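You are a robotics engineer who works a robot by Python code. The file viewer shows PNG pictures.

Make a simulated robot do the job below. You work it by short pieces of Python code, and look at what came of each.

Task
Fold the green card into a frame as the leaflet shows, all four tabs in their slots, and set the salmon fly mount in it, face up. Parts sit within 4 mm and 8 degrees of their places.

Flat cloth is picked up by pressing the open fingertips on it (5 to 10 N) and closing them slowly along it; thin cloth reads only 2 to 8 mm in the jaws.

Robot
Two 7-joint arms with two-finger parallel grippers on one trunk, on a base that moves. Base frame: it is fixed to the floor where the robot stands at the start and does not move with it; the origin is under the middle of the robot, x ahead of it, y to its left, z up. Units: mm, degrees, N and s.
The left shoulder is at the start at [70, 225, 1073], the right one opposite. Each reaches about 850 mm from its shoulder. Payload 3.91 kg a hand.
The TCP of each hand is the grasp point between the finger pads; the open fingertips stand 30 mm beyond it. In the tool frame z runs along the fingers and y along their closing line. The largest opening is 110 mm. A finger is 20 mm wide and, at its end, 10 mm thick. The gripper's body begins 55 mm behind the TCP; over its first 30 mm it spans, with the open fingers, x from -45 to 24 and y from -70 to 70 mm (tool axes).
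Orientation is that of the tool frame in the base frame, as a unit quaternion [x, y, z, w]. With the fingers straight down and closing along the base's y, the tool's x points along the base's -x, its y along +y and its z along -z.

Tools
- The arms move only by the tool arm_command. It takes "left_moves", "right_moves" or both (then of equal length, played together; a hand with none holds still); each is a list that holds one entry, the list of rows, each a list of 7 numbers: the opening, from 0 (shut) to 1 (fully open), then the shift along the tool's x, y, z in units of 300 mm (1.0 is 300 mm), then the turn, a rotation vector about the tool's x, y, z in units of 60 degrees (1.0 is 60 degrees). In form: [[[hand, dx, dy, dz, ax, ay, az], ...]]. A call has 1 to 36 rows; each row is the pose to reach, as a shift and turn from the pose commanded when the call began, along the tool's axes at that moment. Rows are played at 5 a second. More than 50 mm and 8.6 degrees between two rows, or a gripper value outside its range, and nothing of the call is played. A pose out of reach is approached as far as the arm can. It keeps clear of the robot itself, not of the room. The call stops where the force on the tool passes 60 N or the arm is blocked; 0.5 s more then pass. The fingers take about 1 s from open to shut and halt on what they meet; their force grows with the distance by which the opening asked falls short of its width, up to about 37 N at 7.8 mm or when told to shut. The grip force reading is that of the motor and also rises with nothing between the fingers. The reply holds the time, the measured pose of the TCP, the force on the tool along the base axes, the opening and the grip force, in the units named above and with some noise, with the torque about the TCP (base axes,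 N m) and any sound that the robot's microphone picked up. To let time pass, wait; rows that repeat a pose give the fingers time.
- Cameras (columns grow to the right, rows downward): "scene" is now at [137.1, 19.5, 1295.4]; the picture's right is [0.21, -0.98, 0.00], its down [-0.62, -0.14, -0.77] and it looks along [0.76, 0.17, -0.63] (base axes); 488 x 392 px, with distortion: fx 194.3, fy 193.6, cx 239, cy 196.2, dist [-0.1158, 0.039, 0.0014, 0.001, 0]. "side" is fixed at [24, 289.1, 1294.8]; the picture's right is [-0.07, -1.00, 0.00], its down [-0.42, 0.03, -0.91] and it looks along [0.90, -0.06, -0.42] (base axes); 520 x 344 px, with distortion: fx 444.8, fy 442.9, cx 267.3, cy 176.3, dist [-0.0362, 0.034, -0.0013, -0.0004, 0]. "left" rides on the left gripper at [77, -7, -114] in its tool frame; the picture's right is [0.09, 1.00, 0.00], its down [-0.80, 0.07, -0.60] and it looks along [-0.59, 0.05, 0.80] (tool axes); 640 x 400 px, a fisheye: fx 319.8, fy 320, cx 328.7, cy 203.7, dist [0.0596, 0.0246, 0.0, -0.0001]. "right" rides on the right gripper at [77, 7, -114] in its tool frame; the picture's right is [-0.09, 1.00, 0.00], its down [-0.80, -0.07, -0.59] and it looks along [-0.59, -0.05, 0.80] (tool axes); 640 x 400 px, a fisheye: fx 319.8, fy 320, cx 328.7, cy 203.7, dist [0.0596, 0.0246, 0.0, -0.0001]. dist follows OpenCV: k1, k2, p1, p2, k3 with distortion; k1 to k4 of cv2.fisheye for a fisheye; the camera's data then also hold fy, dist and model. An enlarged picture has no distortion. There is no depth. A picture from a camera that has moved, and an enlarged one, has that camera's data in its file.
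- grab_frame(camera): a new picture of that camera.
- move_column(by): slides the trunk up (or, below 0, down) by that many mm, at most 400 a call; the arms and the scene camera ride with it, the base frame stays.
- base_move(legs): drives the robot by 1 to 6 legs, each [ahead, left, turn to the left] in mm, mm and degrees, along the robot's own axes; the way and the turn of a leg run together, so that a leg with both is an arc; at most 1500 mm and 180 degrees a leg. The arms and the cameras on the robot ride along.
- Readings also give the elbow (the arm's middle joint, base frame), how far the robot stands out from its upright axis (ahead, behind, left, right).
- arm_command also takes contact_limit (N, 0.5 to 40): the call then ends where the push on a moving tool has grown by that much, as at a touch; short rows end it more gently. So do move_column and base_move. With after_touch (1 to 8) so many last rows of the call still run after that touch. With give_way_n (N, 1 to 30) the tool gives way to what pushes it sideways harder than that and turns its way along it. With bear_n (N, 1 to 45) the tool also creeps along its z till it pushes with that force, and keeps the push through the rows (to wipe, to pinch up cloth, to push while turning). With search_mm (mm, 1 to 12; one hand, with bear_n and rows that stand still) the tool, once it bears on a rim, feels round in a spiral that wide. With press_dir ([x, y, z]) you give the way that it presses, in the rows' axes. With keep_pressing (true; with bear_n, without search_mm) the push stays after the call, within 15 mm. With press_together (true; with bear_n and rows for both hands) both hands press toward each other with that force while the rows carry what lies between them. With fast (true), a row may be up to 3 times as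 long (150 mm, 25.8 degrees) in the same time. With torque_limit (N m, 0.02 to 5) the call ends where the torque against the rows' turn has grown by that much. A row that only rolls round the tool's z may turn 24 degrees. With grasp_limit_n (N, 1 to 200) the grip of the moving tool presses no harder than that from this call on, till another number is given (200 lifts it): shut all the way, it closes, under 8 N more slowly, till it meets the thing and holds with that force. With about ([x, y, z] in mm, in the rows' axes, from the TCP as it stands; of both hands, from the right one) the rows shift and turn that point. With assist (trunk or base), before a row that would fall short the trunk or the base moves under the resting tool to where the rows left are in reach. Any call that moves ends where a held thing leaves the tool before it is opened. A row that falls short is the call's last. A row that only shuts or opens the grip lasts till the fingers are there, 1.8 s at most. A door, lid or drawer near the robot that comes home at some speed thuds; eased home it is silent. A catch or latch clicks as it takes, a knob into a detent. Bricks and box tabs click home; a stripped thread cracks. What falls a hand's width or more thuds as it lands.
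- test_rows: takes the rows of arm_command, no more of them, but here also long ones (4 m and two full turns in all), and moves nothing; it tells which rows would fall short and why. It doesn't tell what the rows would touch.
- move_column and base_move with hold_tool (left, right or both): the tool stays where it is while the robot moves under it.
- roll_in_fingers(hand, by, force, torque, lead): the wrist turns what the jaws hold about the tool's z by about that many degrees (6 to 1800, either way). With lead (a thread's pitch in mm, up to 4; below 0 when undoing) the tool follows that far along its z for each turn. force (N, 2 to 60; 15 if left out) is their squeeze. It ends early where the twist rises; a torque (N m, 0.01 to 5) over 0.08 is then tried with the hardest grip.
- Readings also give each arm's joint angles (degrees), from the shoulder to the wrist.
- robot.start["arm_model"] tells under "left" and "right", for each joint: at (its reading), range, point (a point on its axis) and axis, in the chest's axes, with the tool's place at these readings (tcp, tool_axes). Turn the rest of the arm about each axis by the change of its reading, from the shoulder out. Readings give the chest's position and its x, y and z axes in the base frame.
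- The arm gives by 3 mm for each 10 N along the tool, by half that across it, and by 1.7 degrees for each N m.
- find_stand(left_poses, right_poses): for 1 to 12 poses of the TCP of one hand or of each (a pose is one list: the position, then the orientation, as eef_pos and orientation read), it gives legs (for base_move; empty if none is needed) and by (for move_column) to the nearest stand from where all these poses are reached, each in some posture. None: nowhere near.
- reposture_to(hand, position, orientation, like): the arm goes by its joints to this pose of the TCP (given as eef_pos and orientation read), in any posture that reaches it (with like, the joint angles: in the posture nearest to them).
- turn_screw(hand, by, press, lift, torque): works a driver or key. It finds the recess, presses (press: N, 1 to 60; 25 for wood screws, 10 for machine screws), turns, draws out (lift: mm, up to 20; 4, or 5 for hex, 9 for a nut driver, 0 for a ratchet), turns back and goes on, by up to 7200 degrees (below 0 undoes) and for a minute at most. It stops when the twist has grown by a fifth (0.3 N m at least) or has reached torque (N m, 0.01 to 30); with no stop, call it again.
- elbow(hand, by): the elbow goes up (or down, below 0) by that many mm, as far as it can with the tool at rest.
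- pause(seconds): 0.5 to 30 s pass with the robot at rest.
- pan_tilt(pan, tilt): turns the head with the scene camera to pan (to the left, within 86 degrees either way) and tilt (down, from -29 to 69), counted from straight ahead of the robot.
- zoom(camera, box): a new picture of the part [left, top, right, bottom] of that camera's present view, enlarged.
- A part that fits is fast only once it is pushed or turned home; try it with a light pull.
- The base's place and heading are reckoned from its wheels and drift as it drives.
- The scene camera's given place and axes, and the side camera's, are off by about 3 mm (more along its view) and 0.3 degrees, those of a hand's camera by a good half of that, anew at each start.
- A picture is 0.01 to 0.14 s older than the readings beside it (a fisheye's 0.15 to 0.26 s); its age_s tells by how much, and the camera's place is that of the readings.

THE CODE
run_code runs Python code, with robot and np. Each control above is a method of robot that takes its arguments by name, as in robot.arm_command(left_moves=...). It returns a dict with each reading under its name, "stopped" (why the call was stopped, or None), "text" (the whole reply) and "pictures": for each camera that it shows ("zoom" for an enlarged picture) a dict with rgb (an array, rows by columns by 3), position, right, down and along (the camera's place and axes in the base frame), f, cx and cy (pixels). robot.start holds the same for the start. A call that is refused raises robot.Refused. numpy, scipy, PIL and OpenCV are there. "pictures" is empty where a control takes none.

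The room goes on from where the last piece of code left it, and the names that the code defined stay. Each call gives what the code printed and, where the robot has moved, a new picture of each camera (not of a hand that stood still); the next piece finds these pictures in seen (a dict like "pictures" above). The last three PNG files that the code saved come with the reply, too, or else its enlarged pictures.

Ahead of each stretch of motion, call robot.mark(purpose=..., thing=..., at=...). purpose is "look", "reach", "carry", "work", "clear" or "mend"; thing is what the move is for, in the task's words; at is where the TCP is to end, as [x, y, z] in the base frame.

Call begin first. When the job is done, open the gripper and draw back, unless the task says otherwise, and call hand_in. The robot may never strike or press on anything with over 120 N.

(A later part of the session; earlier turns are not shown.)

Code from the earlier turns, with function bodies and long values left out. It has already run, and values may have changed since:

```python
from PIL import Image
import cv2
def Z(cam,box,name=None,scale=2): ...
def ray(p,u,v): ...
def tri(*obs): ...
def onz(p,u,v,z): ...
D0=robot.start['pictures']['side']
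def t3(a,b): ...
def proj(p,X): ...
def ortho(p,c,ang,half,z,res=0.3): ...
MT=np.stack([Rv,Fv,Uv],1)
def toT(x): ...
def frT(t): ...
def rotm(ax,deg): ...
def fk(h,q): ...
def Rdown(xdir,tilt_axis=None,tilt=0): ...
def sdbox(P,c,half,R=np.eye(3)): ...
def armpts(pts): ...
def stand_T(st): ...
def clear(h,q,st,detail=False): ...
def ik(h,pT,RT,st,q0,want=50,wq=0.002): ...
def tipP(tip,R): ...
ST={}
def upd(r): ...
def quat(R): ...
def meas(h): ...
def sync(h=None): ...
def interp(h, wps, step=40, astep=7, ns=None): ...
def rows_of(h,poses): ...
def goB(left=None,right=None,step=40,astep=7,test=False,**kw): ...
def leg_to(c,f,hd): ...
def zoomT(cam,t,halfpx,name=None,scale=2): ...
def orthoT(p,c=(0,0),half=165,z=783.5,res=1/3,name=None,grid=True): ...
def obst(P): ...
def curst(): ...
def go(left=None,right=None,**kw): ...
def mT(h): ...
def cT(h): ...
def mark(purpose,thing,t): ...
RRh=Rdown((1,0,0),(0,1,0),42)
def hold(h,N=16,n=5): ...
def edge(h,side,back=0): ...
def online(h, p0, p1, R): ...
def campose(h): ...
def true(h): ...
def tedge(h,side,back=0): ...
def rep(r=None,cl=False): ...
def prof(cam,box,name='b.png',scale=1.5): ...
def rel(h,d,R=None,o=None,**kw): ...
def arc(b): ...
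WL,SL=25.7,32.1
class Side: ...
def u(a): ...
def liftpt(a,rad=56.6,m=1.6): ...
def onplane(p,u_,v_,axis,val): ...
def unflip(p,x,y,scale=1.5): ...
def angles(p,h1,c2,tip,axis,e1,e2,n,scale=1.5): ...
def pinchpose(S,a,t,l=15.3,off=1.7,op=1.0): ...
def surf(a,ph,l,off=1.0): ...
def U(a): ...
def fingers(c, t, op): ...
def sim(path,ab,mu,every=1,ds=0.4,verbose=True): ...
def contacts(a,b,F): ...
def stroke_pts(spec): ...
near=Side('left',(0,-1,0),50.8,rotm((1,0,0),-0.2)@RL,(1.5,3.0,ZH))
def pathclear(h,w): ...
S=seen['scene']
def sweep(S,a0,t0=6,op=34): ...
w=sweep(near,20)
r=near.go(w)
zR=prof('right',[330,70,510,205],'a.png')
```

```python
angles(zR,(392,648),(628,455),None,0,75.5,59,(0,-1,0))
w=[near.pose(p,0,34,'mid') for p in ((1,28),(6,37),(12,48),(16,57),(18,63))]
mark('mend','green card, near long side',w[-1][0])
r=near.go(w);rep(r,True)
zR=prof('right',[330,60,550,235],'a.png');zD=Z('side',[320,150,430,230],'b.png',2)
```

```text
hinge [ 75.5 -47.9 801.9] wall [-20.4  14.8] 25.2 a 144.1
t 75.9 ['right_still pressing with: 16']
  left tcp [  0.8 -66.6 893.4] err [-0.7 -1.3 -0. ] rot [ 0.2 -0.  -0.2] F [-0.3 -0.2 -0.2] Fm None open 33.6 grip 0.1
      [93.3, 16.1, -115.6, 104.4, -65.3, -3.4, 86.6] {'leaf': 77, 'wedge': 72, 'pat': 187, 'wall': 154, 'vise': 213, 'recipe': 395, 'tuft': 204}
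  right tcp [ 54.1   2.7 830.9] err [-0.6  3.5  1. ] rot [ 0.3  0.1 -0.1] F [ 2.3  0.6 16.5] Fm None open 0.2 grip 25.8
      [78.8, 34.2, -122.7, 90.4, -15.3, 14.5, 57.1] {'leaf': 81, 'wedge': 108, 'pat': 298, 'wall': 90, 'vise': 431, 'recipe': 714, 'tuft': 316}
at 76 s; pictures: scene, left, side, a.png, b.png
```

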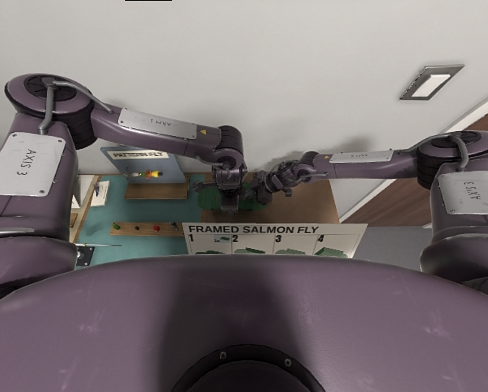

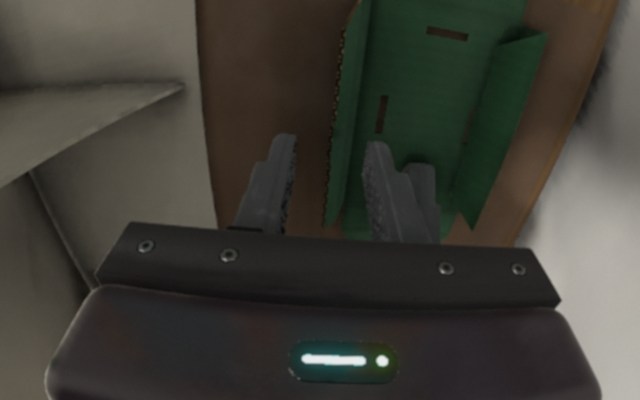

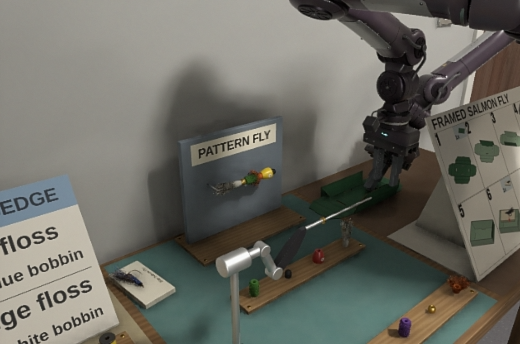

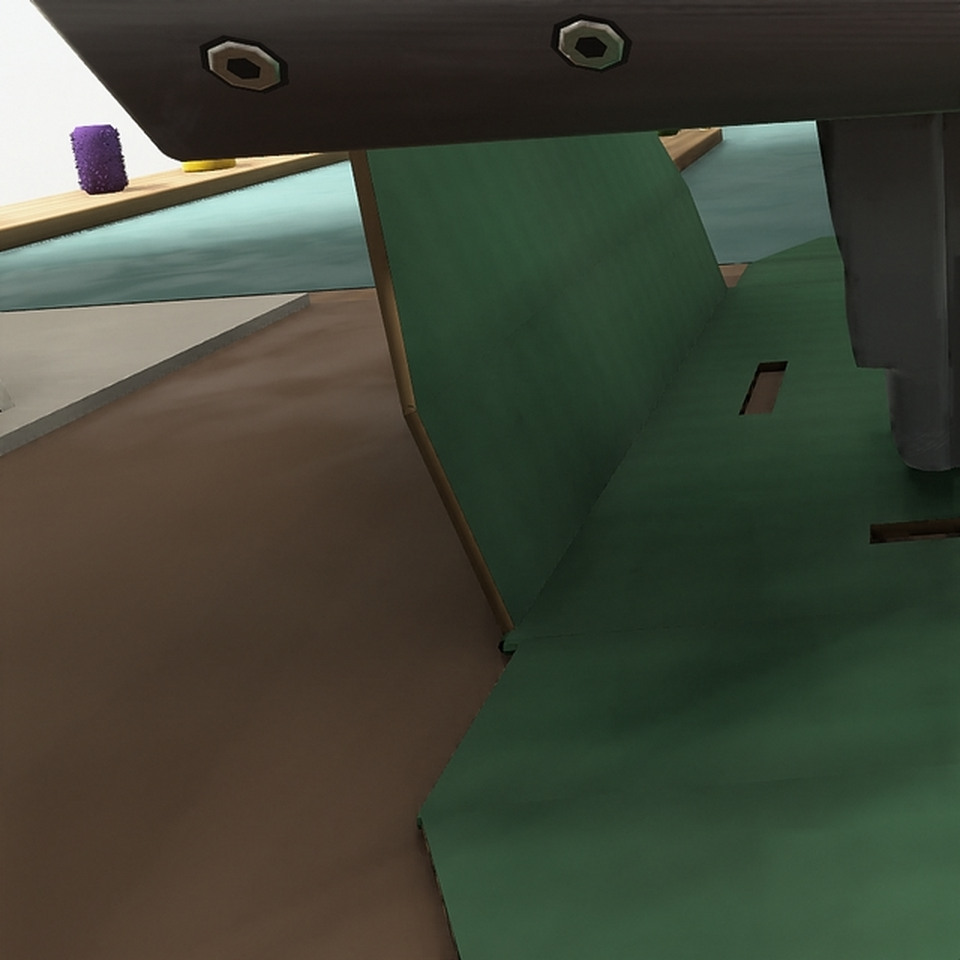

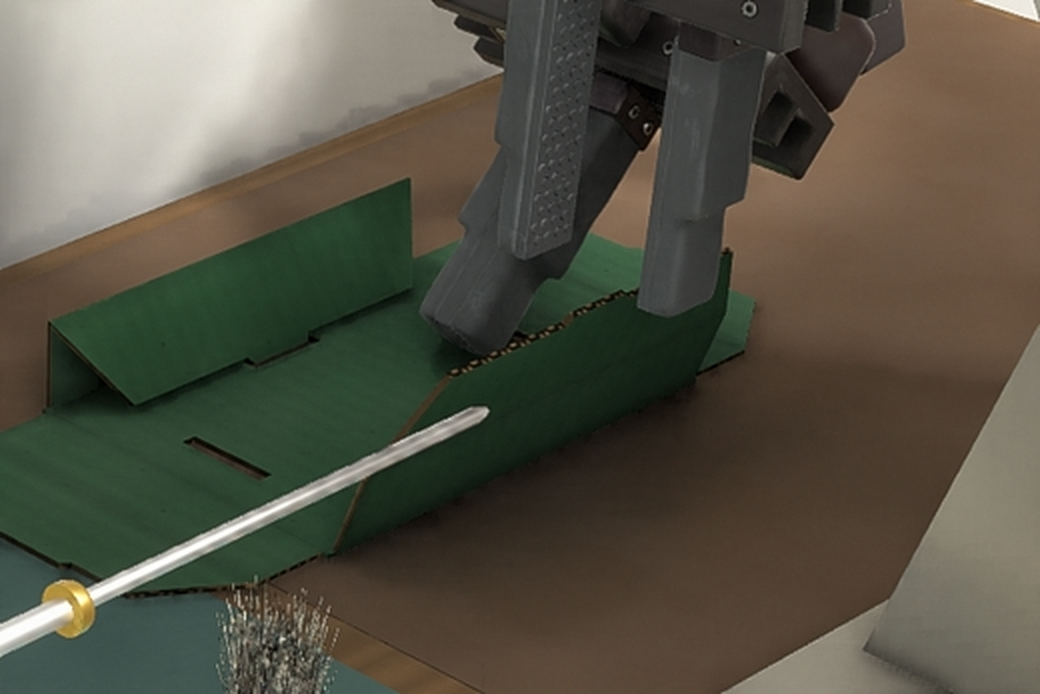

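```python
angles(zR,(510,634),(409,410),(357,150),0,75.5,60,(0,-1,0))
sync('right');p=cT('right')[0]
mark('mend','green card, holding hand',(56,14,831))
r=go(right=[((55,3,835),RRh,0),((56,9,837),RRh,0),((56.5,14,835),RRh,0),((56.5,14,831.5),RRh,0)]);rep(r)
mark('work','green card',(56,14,830))
r=hold('right',24,4);rep(r)
w=[near.pose(p,0,o,'mid') for p,o in (((15,55),34),((12,47),34),((10.5,41),30),((10.5,39.5),16),((10.5,39.5),1))]
mark('work','green card, near long side',w[-1][0])
r=near.go(w);rep(r,True)
zR=prof('right',[340,60,560,235],'a.png');zD=Z('side',[320,150,430,230],'b.png',2)
```

```text
hinge [ 75.5 -48.9 801.6] wall [ 6.8 25.1] 26.0 a 74.8
slope 26.2 phi 71.5 b -3.3 shoulder [15.1 49.9]
t 77.2 []
  left tcp [  2.  -66.9 893.5] err [ 0.5 -1.6  0.1] rot [ 0.3  0.  -0.1] F [ 0.5  0.  -0.2] Fm None open 33.6 grip 0.0
  right tcp [ 56.8  10.7 830.3] err [ 0.3 -3.3 -1.2] rot [-0.7 -0.   0.6] F [ 1.3 -6.8 20.8] Fm None open 0.2 grip 25.9
t 78.3 ['right_still pressing with: 24']
  left tcp [  2.  -66.9 893.2] err [ 0.5 -1.6 -0.2] rot [ 0.3  0.  -0.1] F [ 0.5  0.2 -0.4] Fm [-0.2  0.1 -0.1] open 33.6 grip 0.0
  right tcp [ 55.8  11.9 830.9] err [0.4 1.2 0.2] rot [-0.1 -0.1 -0.1] F [ 3.1 -6.8 23.1] Fm [ 2.3 -6.8 23.5] open 0.2 grip 26.4
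t 79.9 ['right_still pressing with: 24']
  left tcp [  0.7 -55.9 869.8] err [-0.8  1.9 -0.1] rot [0.9 0.2 0. ] F [-0.3  5.2 -0.1] Fm None open 1.6 grip 36.5
      [90.5, 14.7, -117.3, 100.1, -63.3, -5.2, 84.2] {'leaf': 84, 'wedge': 73, 'pat': 182, 'wall': 145, 'vise': 205, 'recipe': 392, 'tuft': 192}
  right tcp [ 55.7  11.9 830.9] err [0.3 1.2 0.2] rot [-0.2 -0.1 -0. ] F [ 2.3 -7.7 23.1] Fm None open 0.2 grip 26.2
      [79.0, 33.0, -122.2, 87.6, -17.0, 17.3, 57.3] {'leaf': 87, 'wedge': 117, 'pat': 297, 'wall': 77, 'vise': 438, 'recipe': 715, 'tuft': 321}
at 80 s; pictures: scene, right, left, side, a.png, b.png
```

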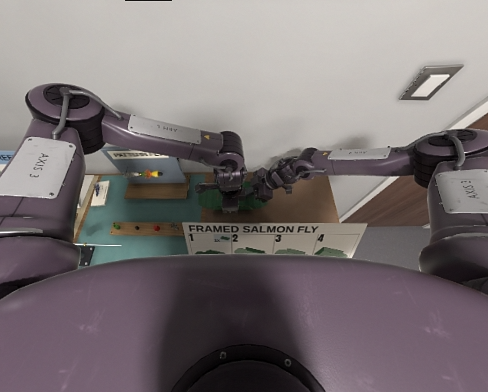

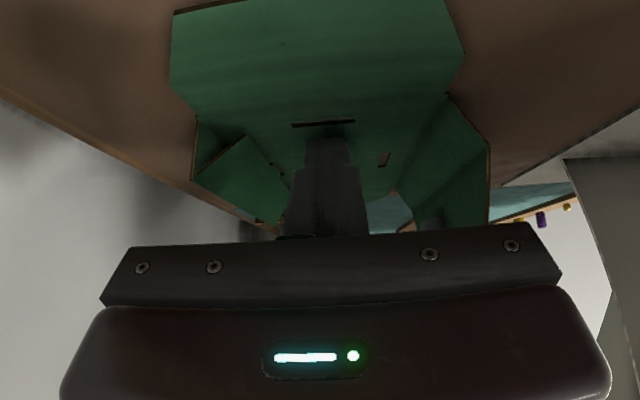

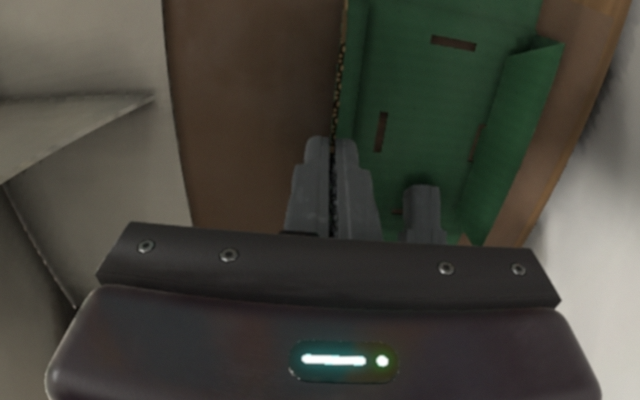

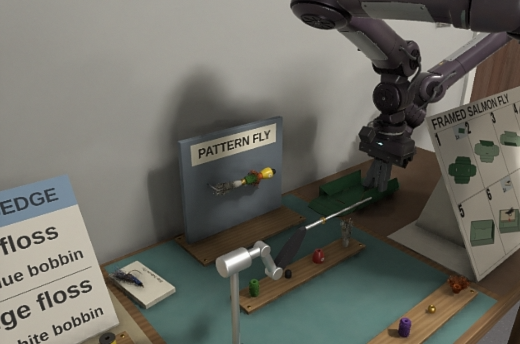

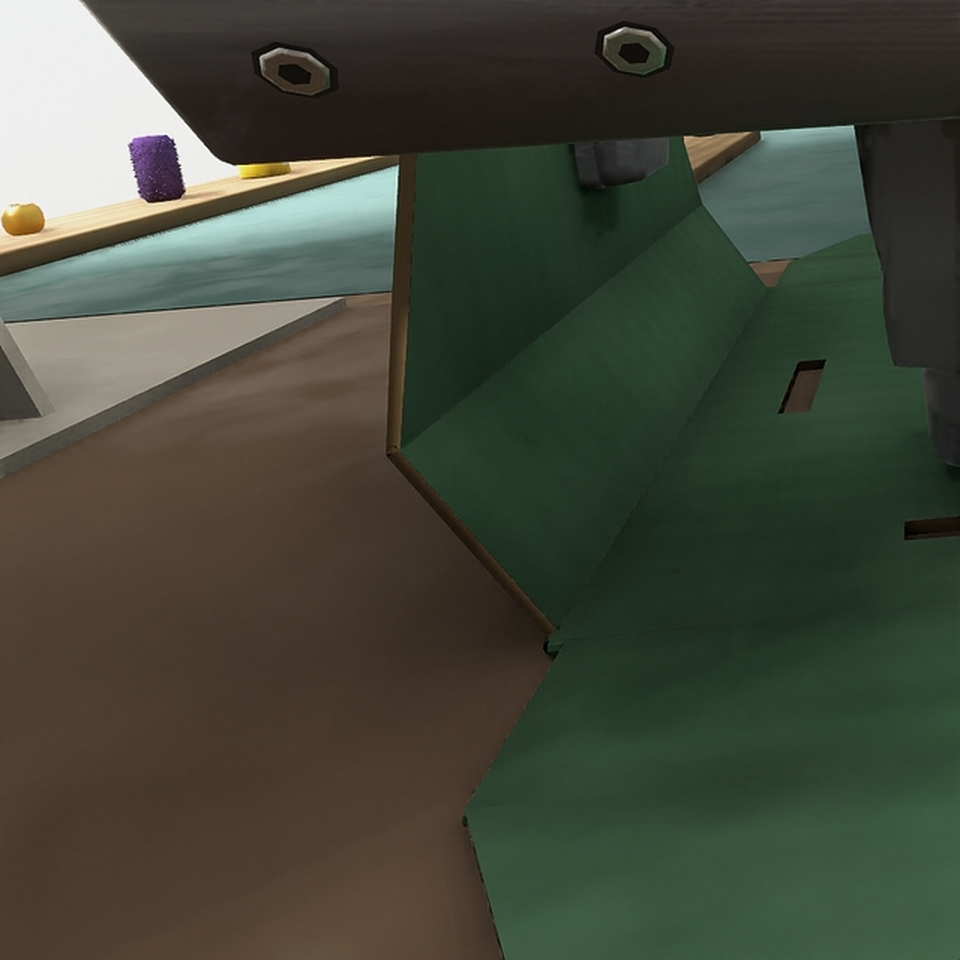

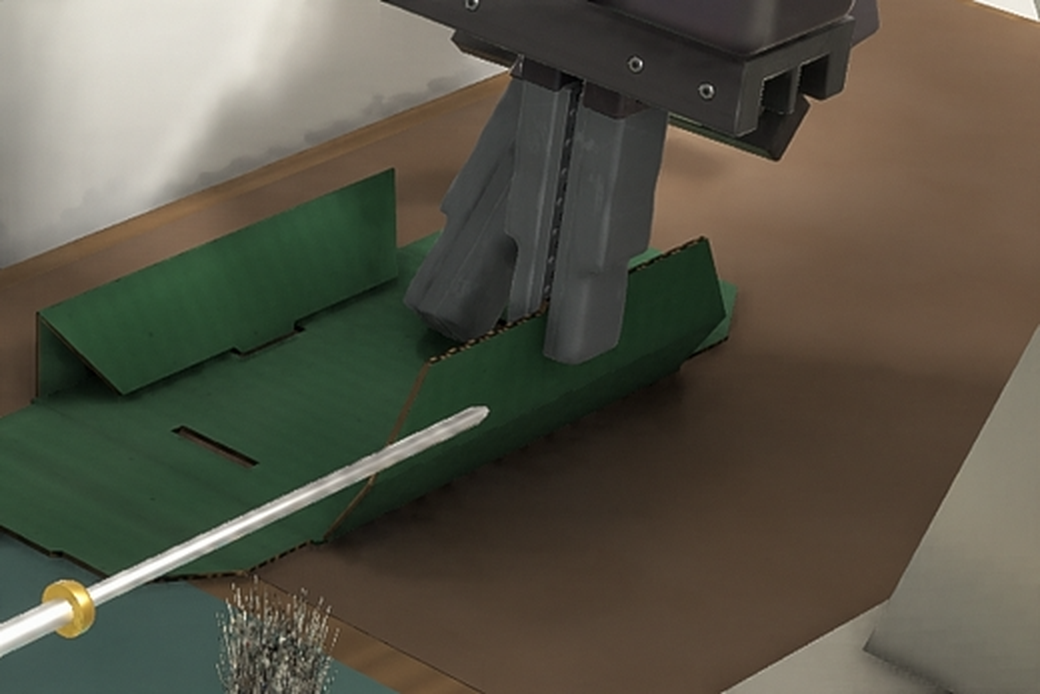

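```python
angles(zR,(555,636),(393,452),(408,154),0,75.5,60,(0,-1,0))
zL=Z('left',[230,0,590,235]);orthoT(zL,c=(-20,10),half=100,z=804.5,res=0.2,name='a.png');print(toT(zL['position']),true('left')[0])
```

```text
hinge [ 75.5 -41.3 800.5] wall [13.4 22.7] 26.4 a 59.4
slope 29.6 phi 89.2 b 29.8 shoulder [13.9 52.3]
[-75.7 -64.6 985.6] [  0.7 -55.9 869.8]
at 80 s; pictures: a.png
```

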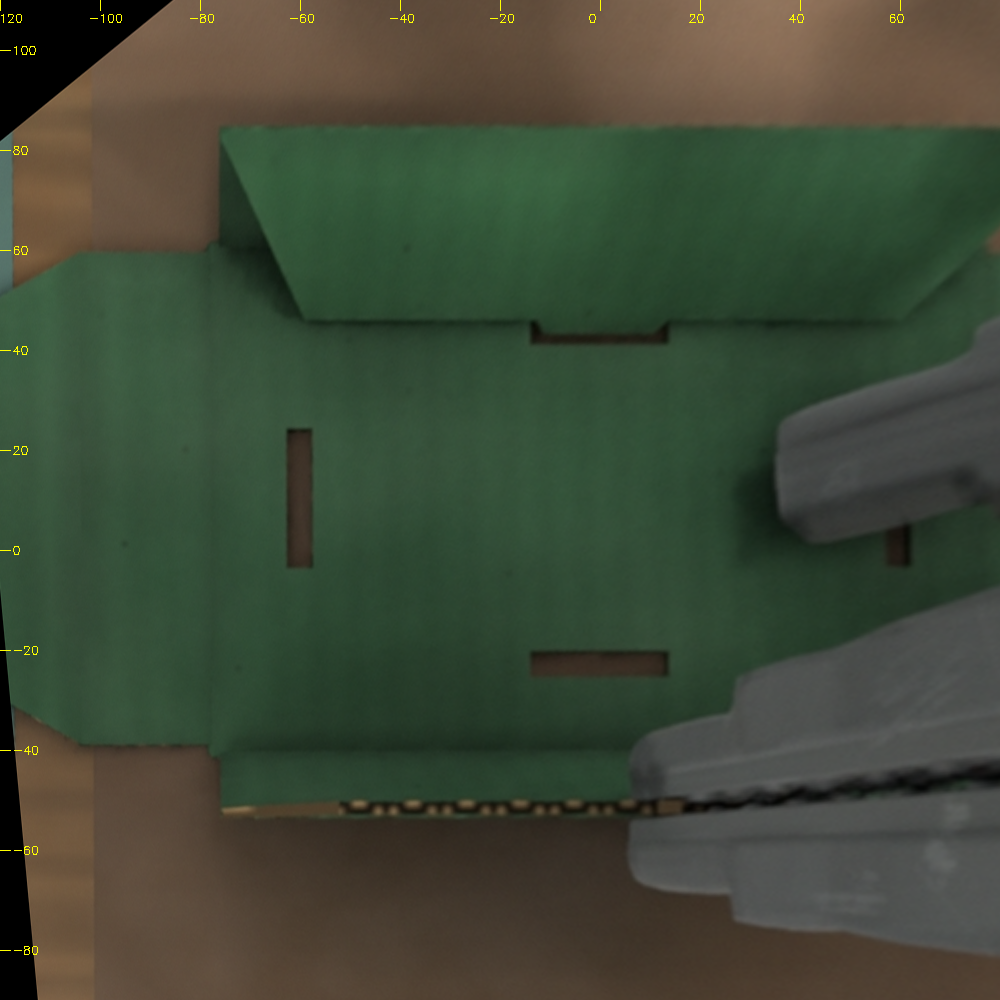

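```python
near.H[1]=-40.5
def pinchpose(S,a,t,l,ff=2.0,op=1.0): return S.pose(WL*u(a)+l*u(90+t)+ff*u(a-90)+0.5*u(t),t,op,'mid')
w=[pinchpose(near,59-20*s,31*s,17.6) for s in np.linspace(0,1,7)[1:]]
pc=pathclear('left',w);print(pc)
if min(c[3] for c in pc)>12:
    mark('work','green card, near long side',w[-1][0])
    r=near.go(w);rep(r,True);print(np.array(ST['left_ft_torque'])@MT*1000)
    zR=prof('right',[340,60,560,235],'a.png');zD=Z('side',[320,150,430,230],'b.png',2)
```

```text
[(0.0, 110, 169, 121), (0.0, 130, 160, 102), (0.0, 144, 153, 84), (0.0, 147, 147, 65), (0.0, 138, 144, 46), (0.0, 127, 143, 28)]
t 81.5 ['right_still pressing with: 24']
  left tcp [  1.4 -37.6 857.4] err [-0.1 -0.   1.4] rot [ 0.  -0.   0.3] F [1.9 1.8 4.3] Fm None open 1.5 grip 36.9
      [84.3, 0.7, -121.4, 60.7, -75.5, 36.9, 57.7] {'leaf': 128, 'wedge': 162, 'pat': 144, 'wall': 31, 'vise': 199, 'recipe': 438, 'tuft': 215}
  right tcp [ 55.8  11.9 830.8] err [0.4 1.2 0.1] rot [-0.  0. -0.] F [ 2.4 -5.3 24.4] Fm None open 0.2 grip 26.1
      [78.9, 33.0, -122.2, 87.5, -16.9, 17.4, 57.2] {'leaf': 85, 'wedge': 116, 'pat': 299, 'wall': 78, 'vise': 439, 'recipe': 717, 'tuft': 322}
[ 66.2 -10.6  10. ]
at 82 s; pictures: scene, left, side, a.png, b.png
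```

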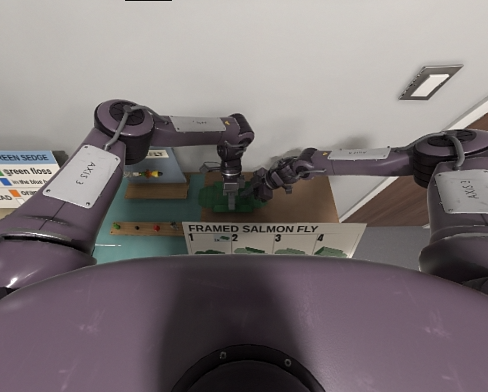

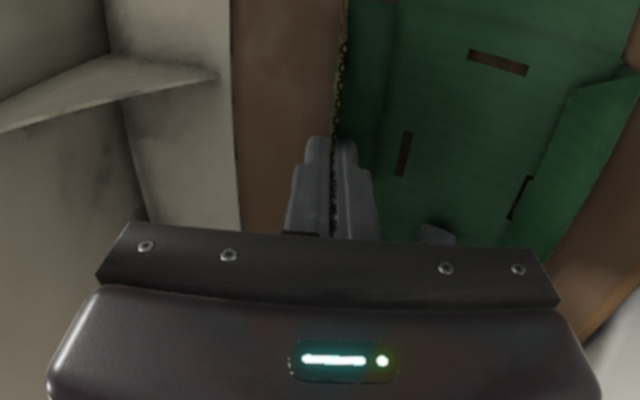

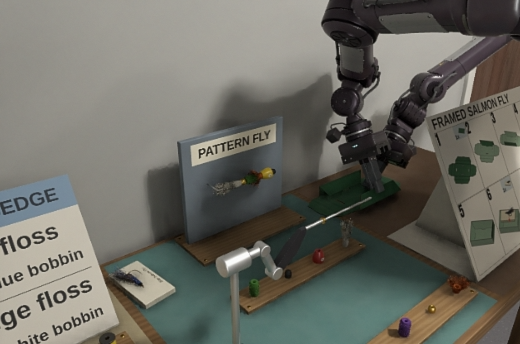

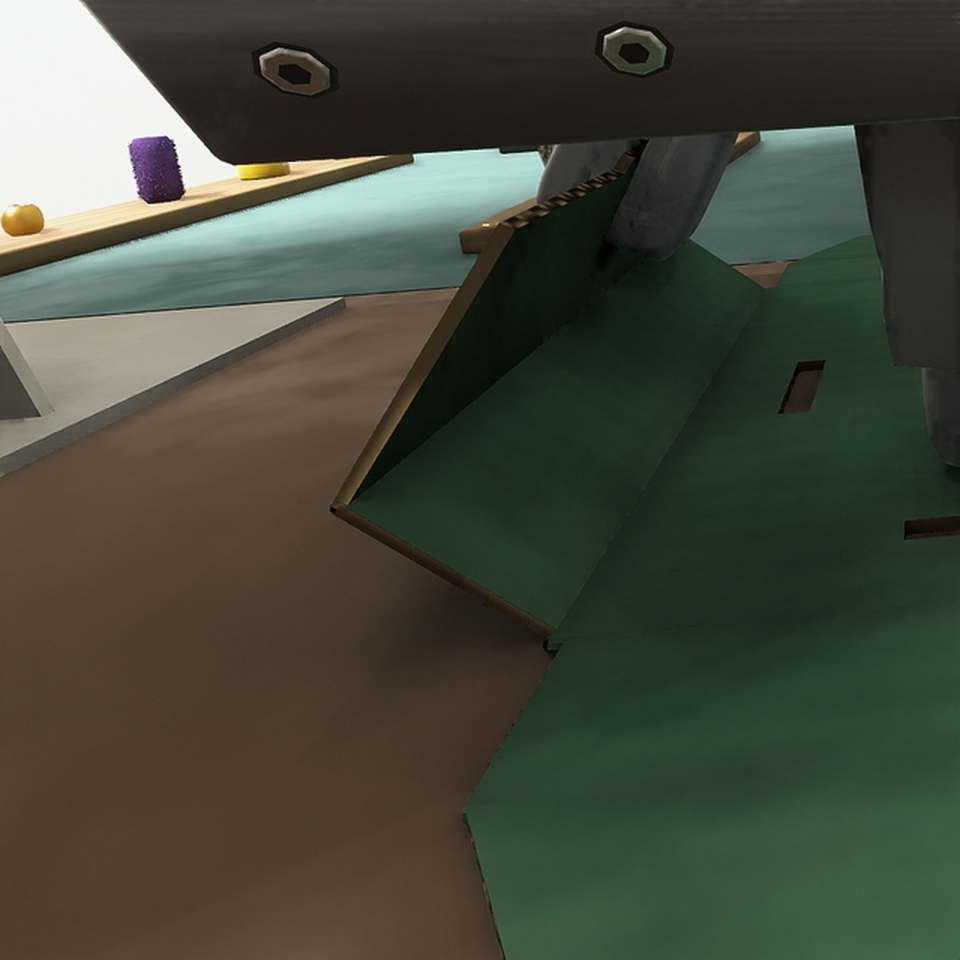

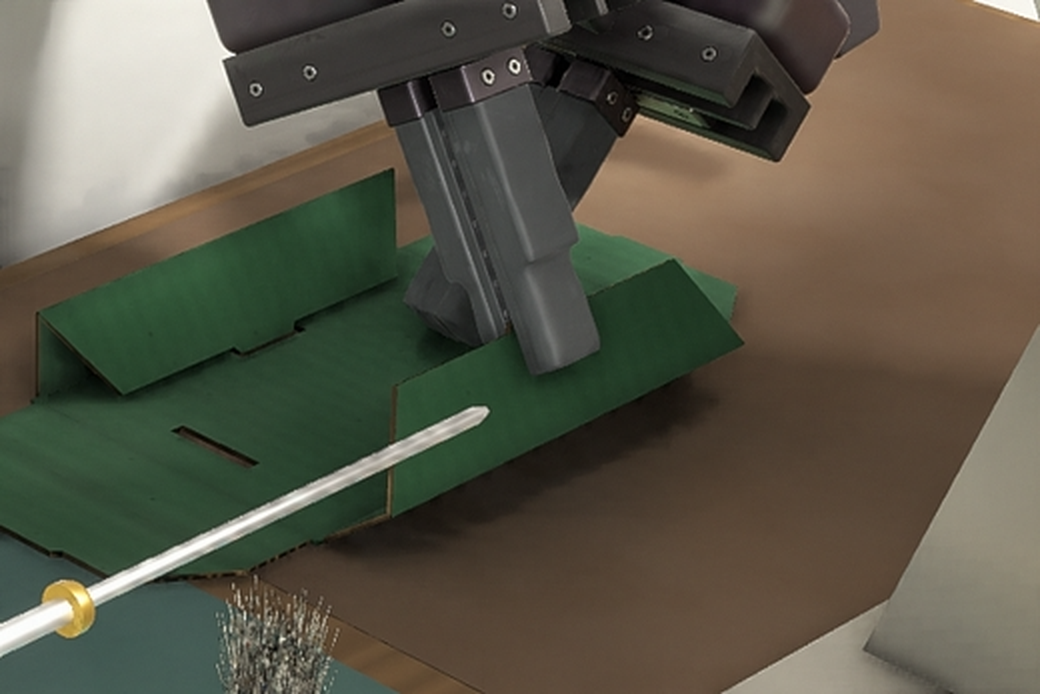

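```python
angles(zR,(553,637),(339,509),(503,225),0,75.5,59,(0,-1,0))
m=near.where('mid');print(m)
w=[near.pose(m+[-1,1.5],31,34,'mid')]+[near.pose(p,t,34,'mid') for p,t in (((11,33),29),((9.5,38),25),((7,46),19),((6,54),12),((9,61),6),((22,62),0),((34,58),0))]
mark('work','green card, near long side',w[-1][0])
r=near.go(w);rep(r,True)
zR=prof('right',[340,60,560,235],'a.png');zL=Z('left',[240,0,460,220],'c.png',1.5)
```

```text
hinge [ 75.5 -41.4 800.1] wall [19.9 17. ] 26.1 a 40.4
slope 30.3 phi 119.6 b 79.2 shoulder [ 4.9 43.3]
[12.6 30. ]
t 84.4 ['right_still pressing with: 24']
  left tcp [  1.  -73.9 887.9] err [-0.5  0.5 -0.5] rot [0.4 0.1 0.2] F [-0.3  1.3 -0.1] Fm None open 33.9 grip 0.0
      [91.7, 16.2, -115.2, 104.9, -65.7, -5.1, 87.2] {'leaf': 67, 'wedge': 60, 'pat': 193, 'wall': 161, 'vise': 209, 'recipe': 391, 'tuft': 199}
  right tcp [ 55.7  12.1 830.8] err [0.3 1.4 0.1] rot [-0. -0. -0.] F [ 2.4 -7.4 24.8] Fm None open 0.2 grip 26.3
      [78.8, 32.9, -122.2, 87.3, -16.9, 17.5, 57.2] {'leaf': 85, 'wedge': 115, 'pat': 298, 'wall': 78, 'vise': 438, 'recipe': 716, 'tuft': 320}
at 84 s; pictures: scene, left, side, a.png, c.png
```

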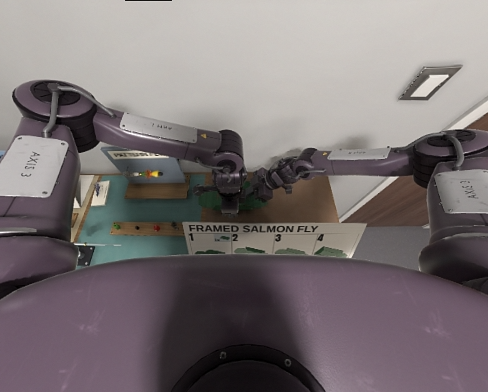

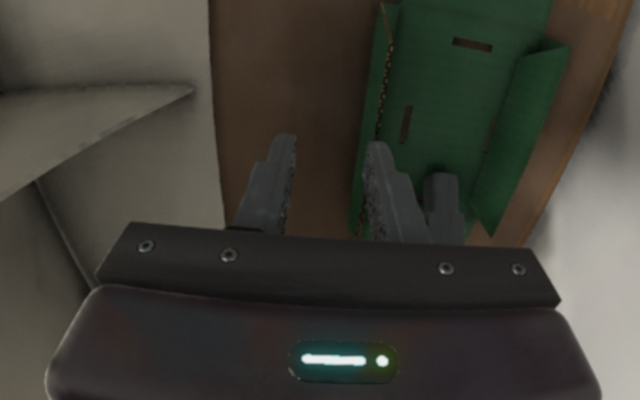

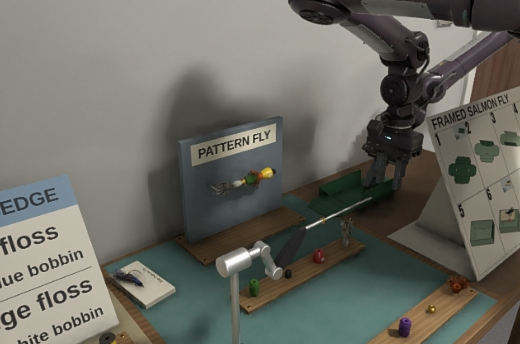

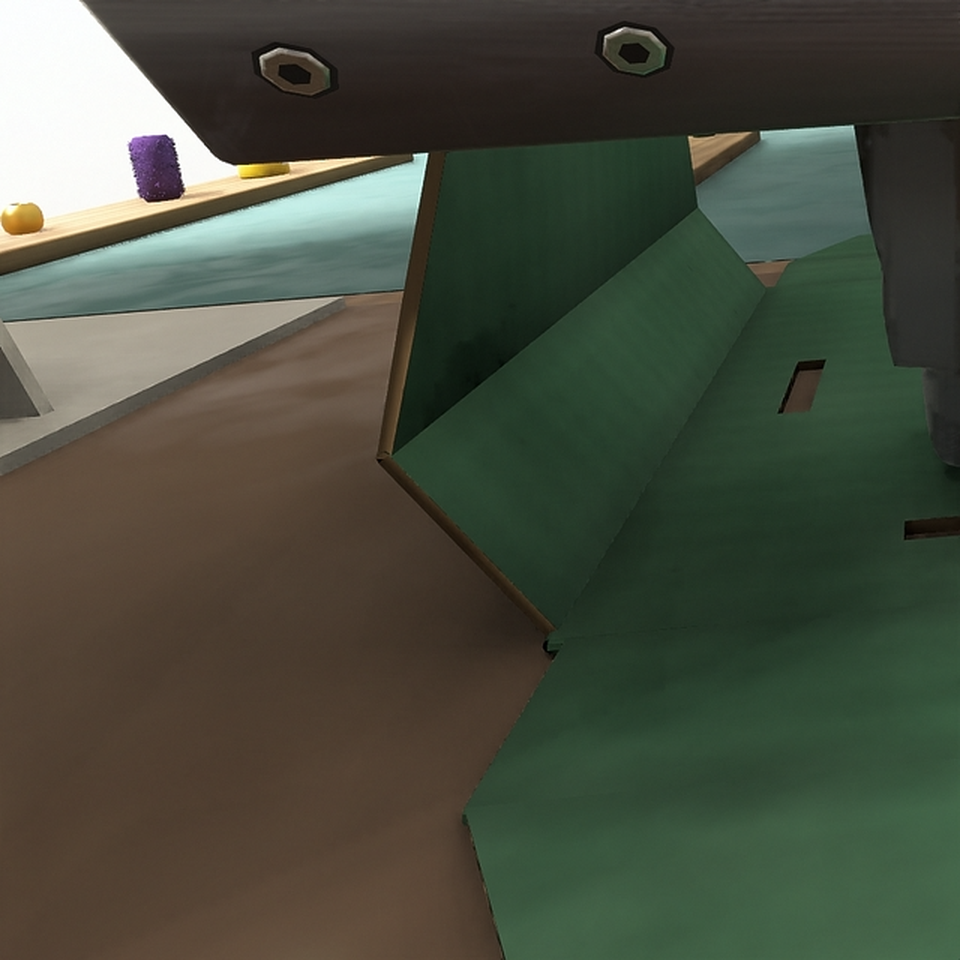

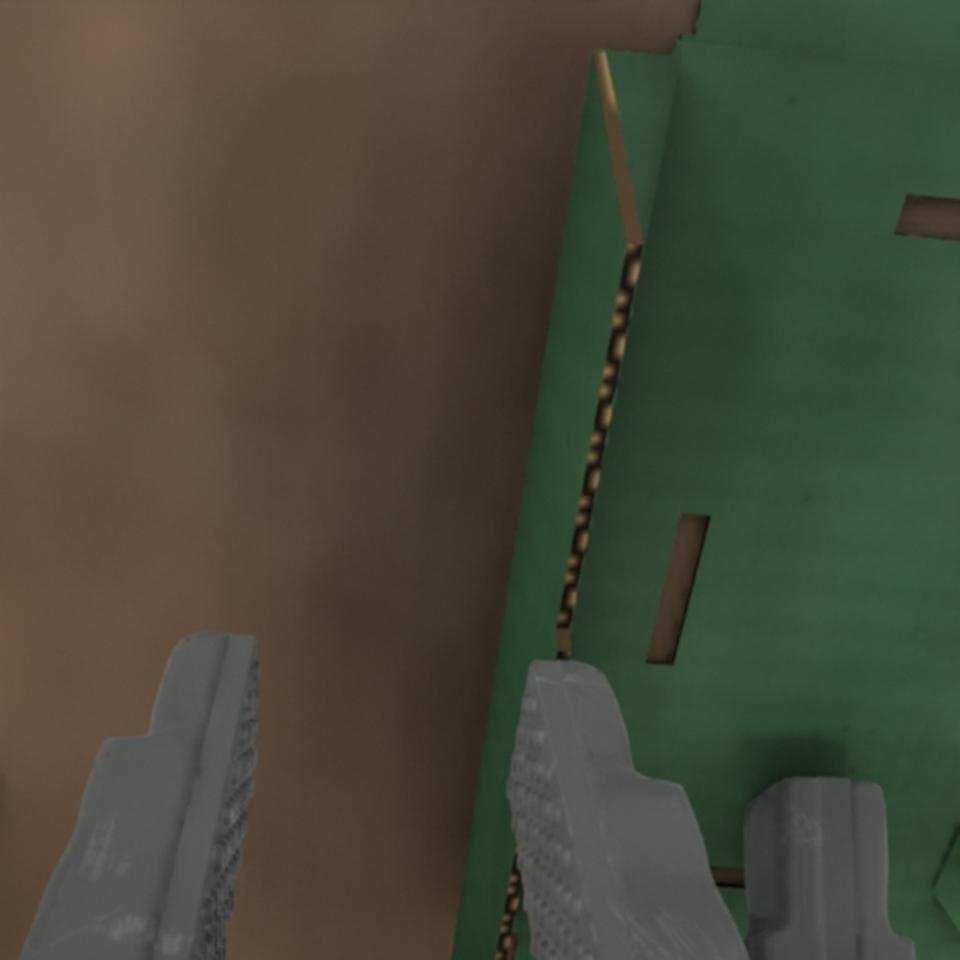

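```python
angles(zR,(554,636),(384,457),(437,153),0,75.5,59.5,(0,-1,0))
w=[near.pose((14,56),0,34,'innerback'),near.pose((14.5,50),0,34,'innerback')]
for a,b in ((59,41),(72,45),(84,52),(92,61),(95,73),(94,86)): w.append(near.pose(surf(a,a+b,28,0),0,34,'innerback'))
mark('work','green card, near long side',w[-1][0])
r=near.go(w);rep(r);print(near.where('inner'),near.where('inner',mT))
zR=prof('right',[330,70,510,205],'a.png');zL=Z('left',[240,0,460,220],'c.png',1.5)
```

```text
hinge [ 75.5 -41.1 800.3] wall [14.4 22.2] 26.5 a 57.0
slope 30.1 phi 96.7 b 39.7 shoulder [10.9 52.1]
t 86.3 ['right_still pressing with: 24']
  left tcp [  0.  -35.5 856.5] err [-1.5  2.1  0.4] rot [ 0.5  0.1 -0. ] F [ 0.2 -0.4  3.4] Fm None open 33.6 grip 0.1
  right tcp [ 55.7  12.1 830.9] err [0.3 1.4 0.2] rot [-0. -0. -0.] F [ 1.2 -5.5 23.5] Fm None open 0.2 grip 25.7
[-19.8  25.7] [-23.2  27.3]
at 86 s; pictures: scene, left, side, a.png, c.png
```

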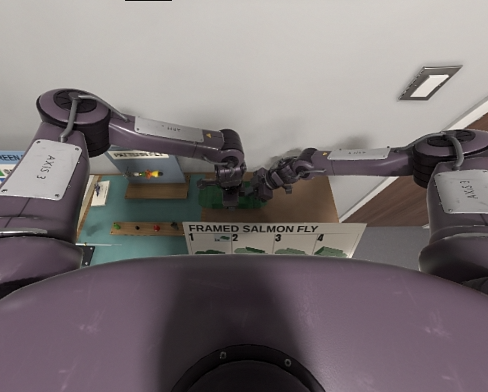

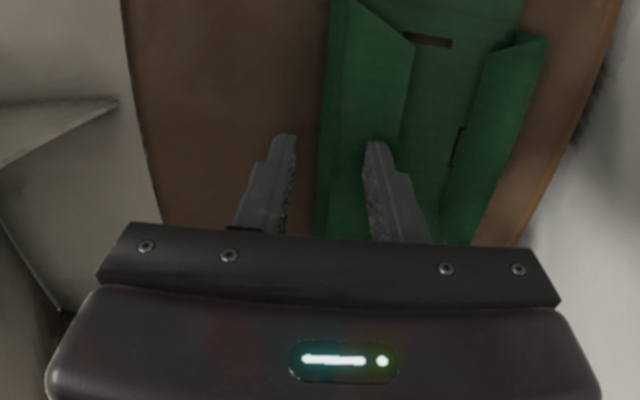

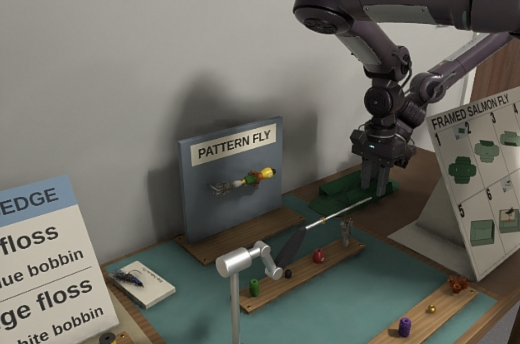

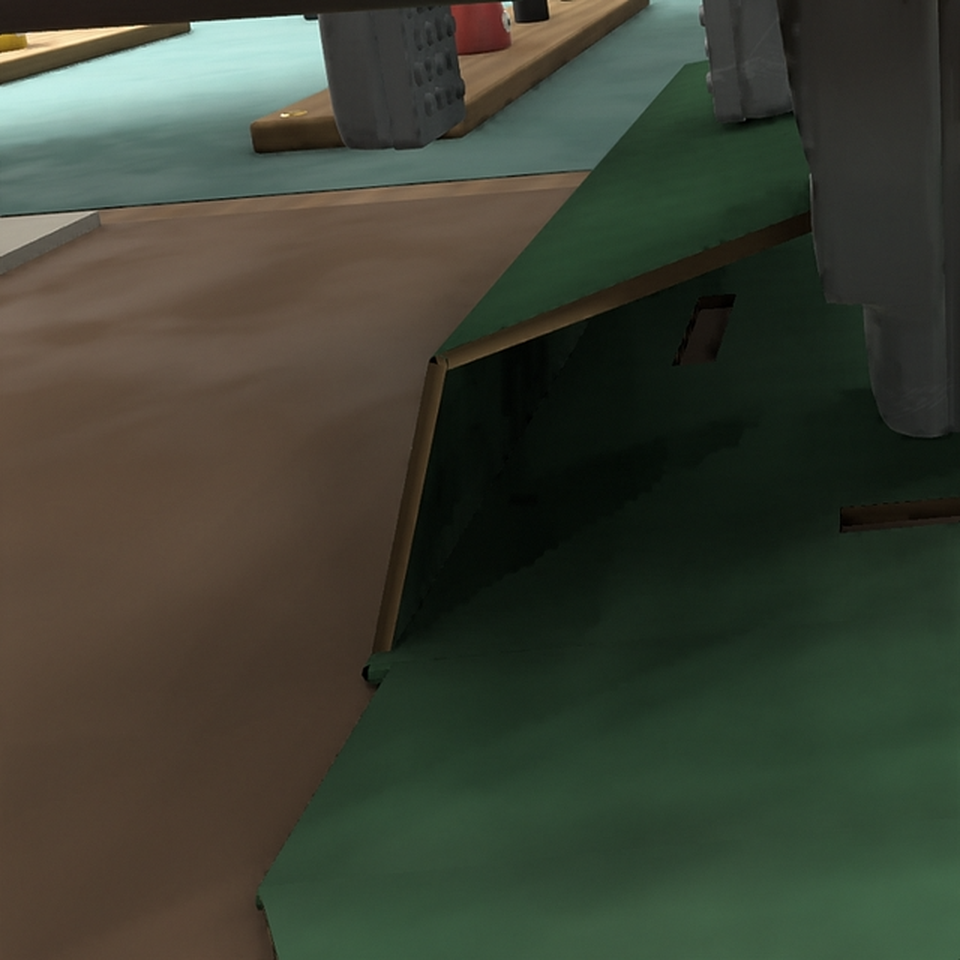

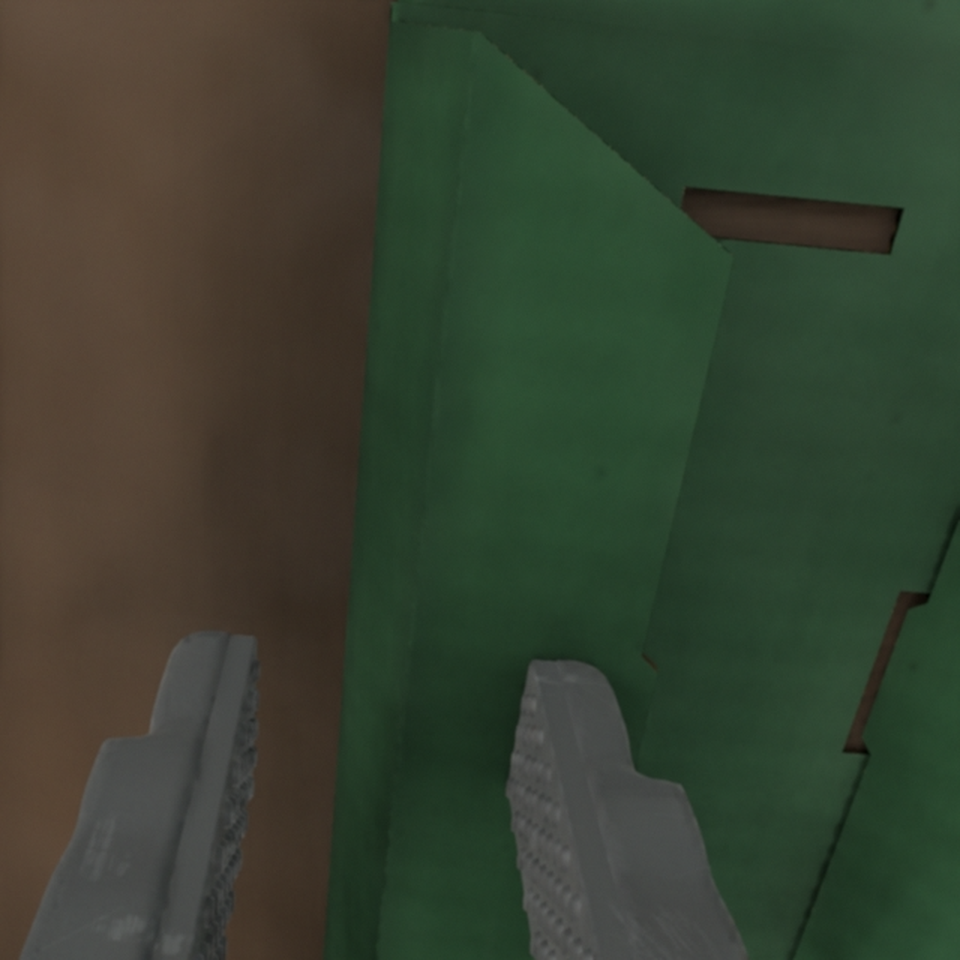

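```python
angles(zR,(382,658),(438,362),None,0,75.5,59.5,(0,-1,0))
w=[near.pose(surf(a,ph,15,-0.2),0,o,'inner') for a,ph,o in ((100,184,30),(95,194,26),(90,204,22),(86,213,18),(83,222,15))]
mark('work','green card, near tab',w[-1][0])
r=near.go(w);rep(r);print(near.where('inner'),near.where('inner',mT))
zR=prof('right',[330,70,510,205],'a.png');zL=Z('left',[240,0,460,220],'c.png',1.5)
```

```text
hinge [ 75.5 -40.6 800.4] wall [-8.1 25.1] 26.4 a 107.8
t 87.8 ['right_still pressing with: 24']
  left tcp [  1.6 -39.5 846.3] err [0.1 0.5 0.6] rot [0.2 0.  0.2] F [0.3 1.3 3.2] Fm None open 15.7 grip 1.1
  right tcp [ 55.7  12.1 830.9] err [0.2 1.5 0.2] rot [-0.1 -0.1 -0. ] F [ 2.4 -7.5 22.9] Fm None open 0.2 grip 25.4
[-7.9 15.3] [-8.9 16.2]
at 88 s; pictures: scene, left, side, a.png, c.png
```

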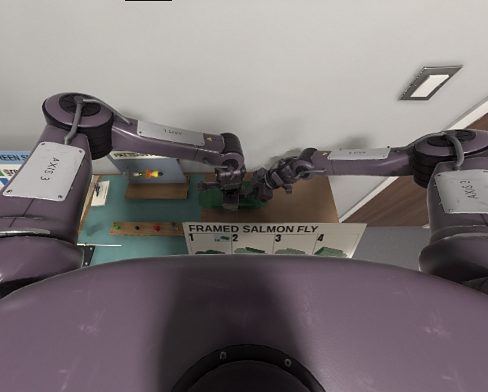

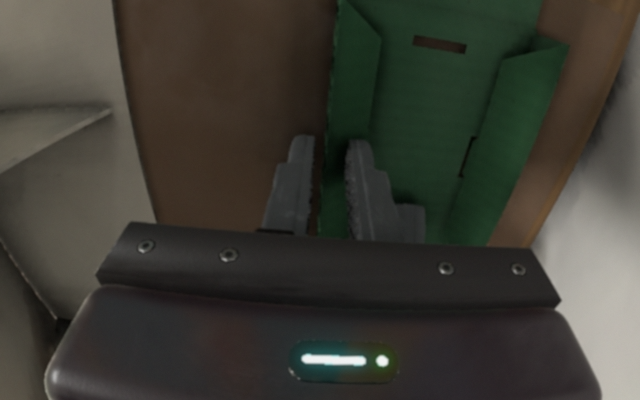

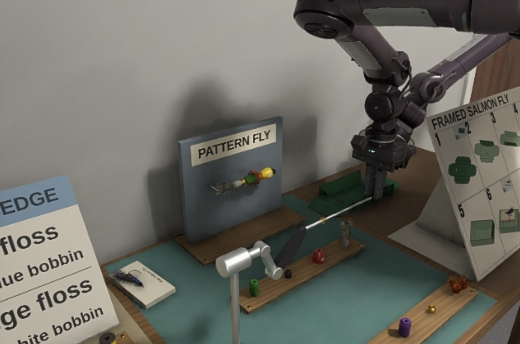

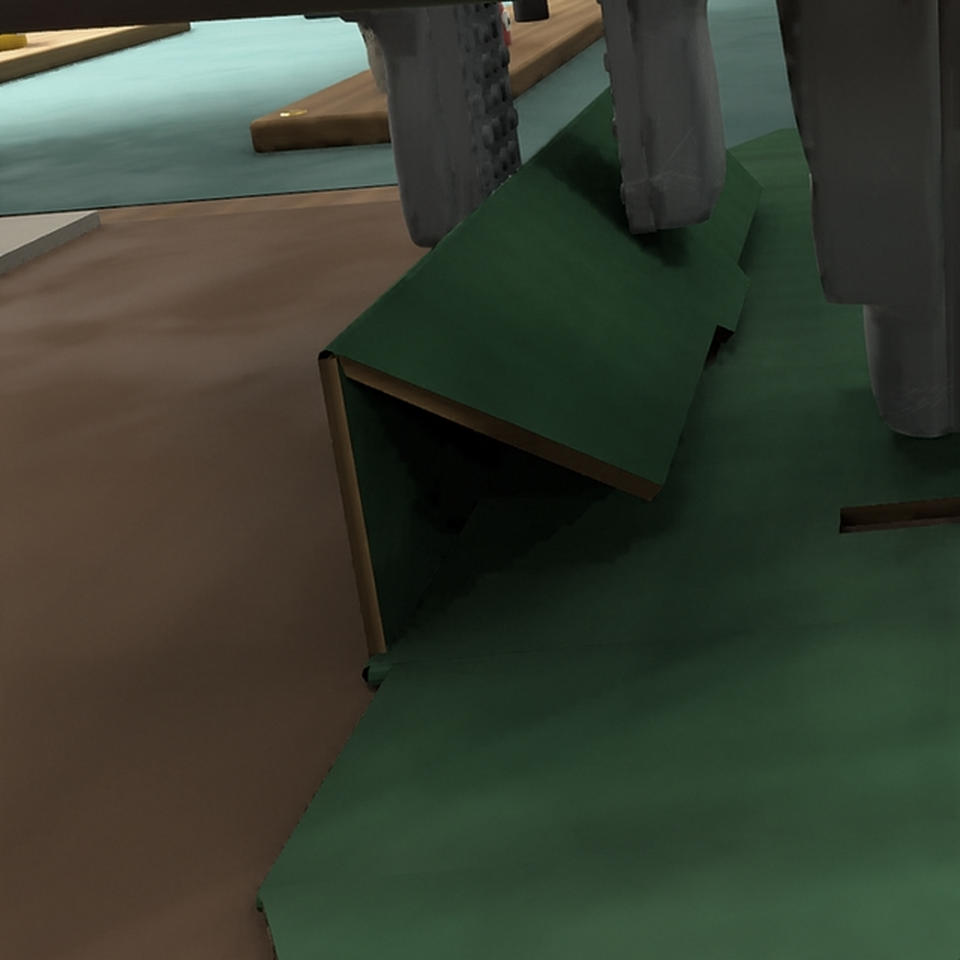

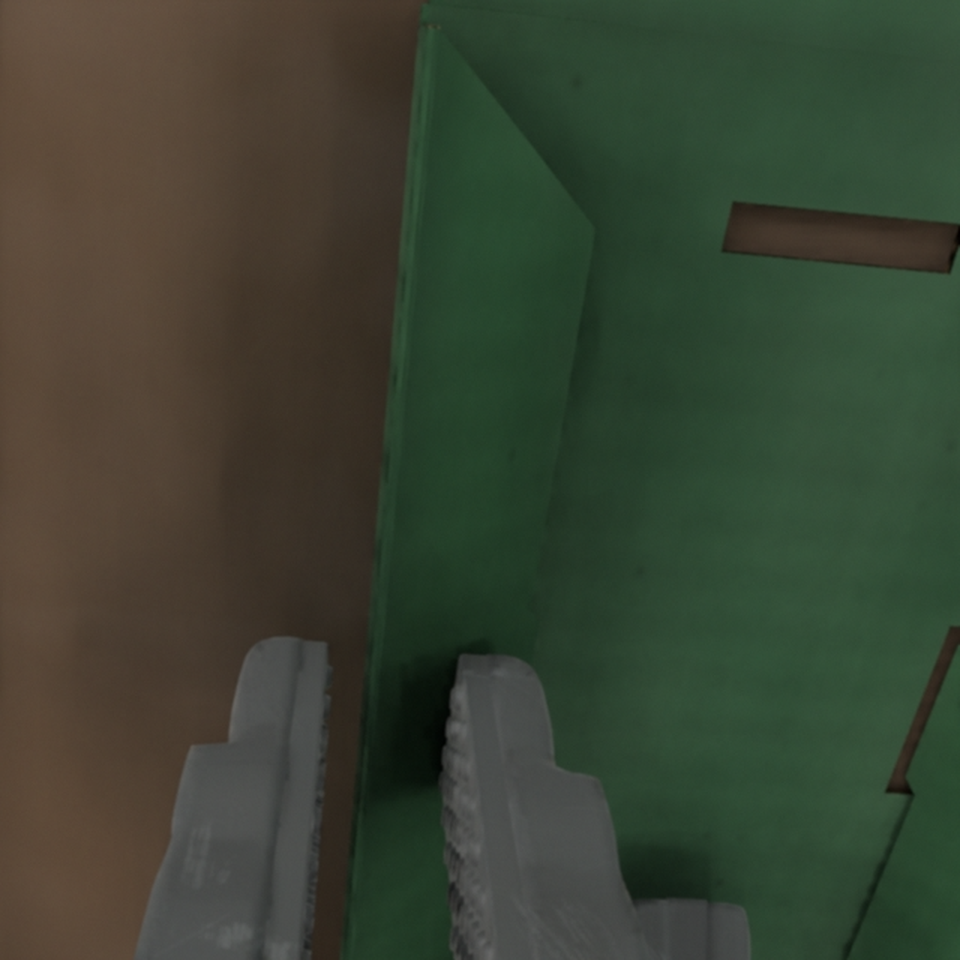

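```python
angles(zR,(378,660),(328,358),(656,492),0,75.5,59,(0,-1,0))
m=near.where('mid');print(m)
w=[near.pose(m+d,0,9,'mid') for d in ((0,-0.5),(-0.3,-1.5),(-0.6,-2.5))]
mark('work','green card, near tab',w[-1][0])
r=near.go(w);rep(r);print(near.where('inner'),near.where('inner',mT))
zR=prof('right',[330,70,510,205],'a.png')
```

```text
hinge [ 75.5 -41.  800.3] wall [ 0.  26.4] 26.4 a 89.9
slope 29.8 phi 225.2 b 135.3 shoulder [-21.    5.2]
[-0.4 15.3]
t 89.1 ['right_still pressing with: 24', 'heard: click']
  left tcp [  0.3 -39.4 845.4] err [-1.2  0.   2.2] rot [ 0.6 -0.   0.2] F [-0.2  2.3  6.4] Fm None open 9.8 grip 2.3
  right tcp [ 55.6  12.1 830.9] err [0.2 1.5 0.2] rot [ 0.  -0.1 -0.1] F [ 1.7 -7.2 24.7] Fm None open 0.2 grip 26.0
[-5.5 12.8] [-8.4 15.3]
at 89 s; pictures: scene, left, side, a.png
```

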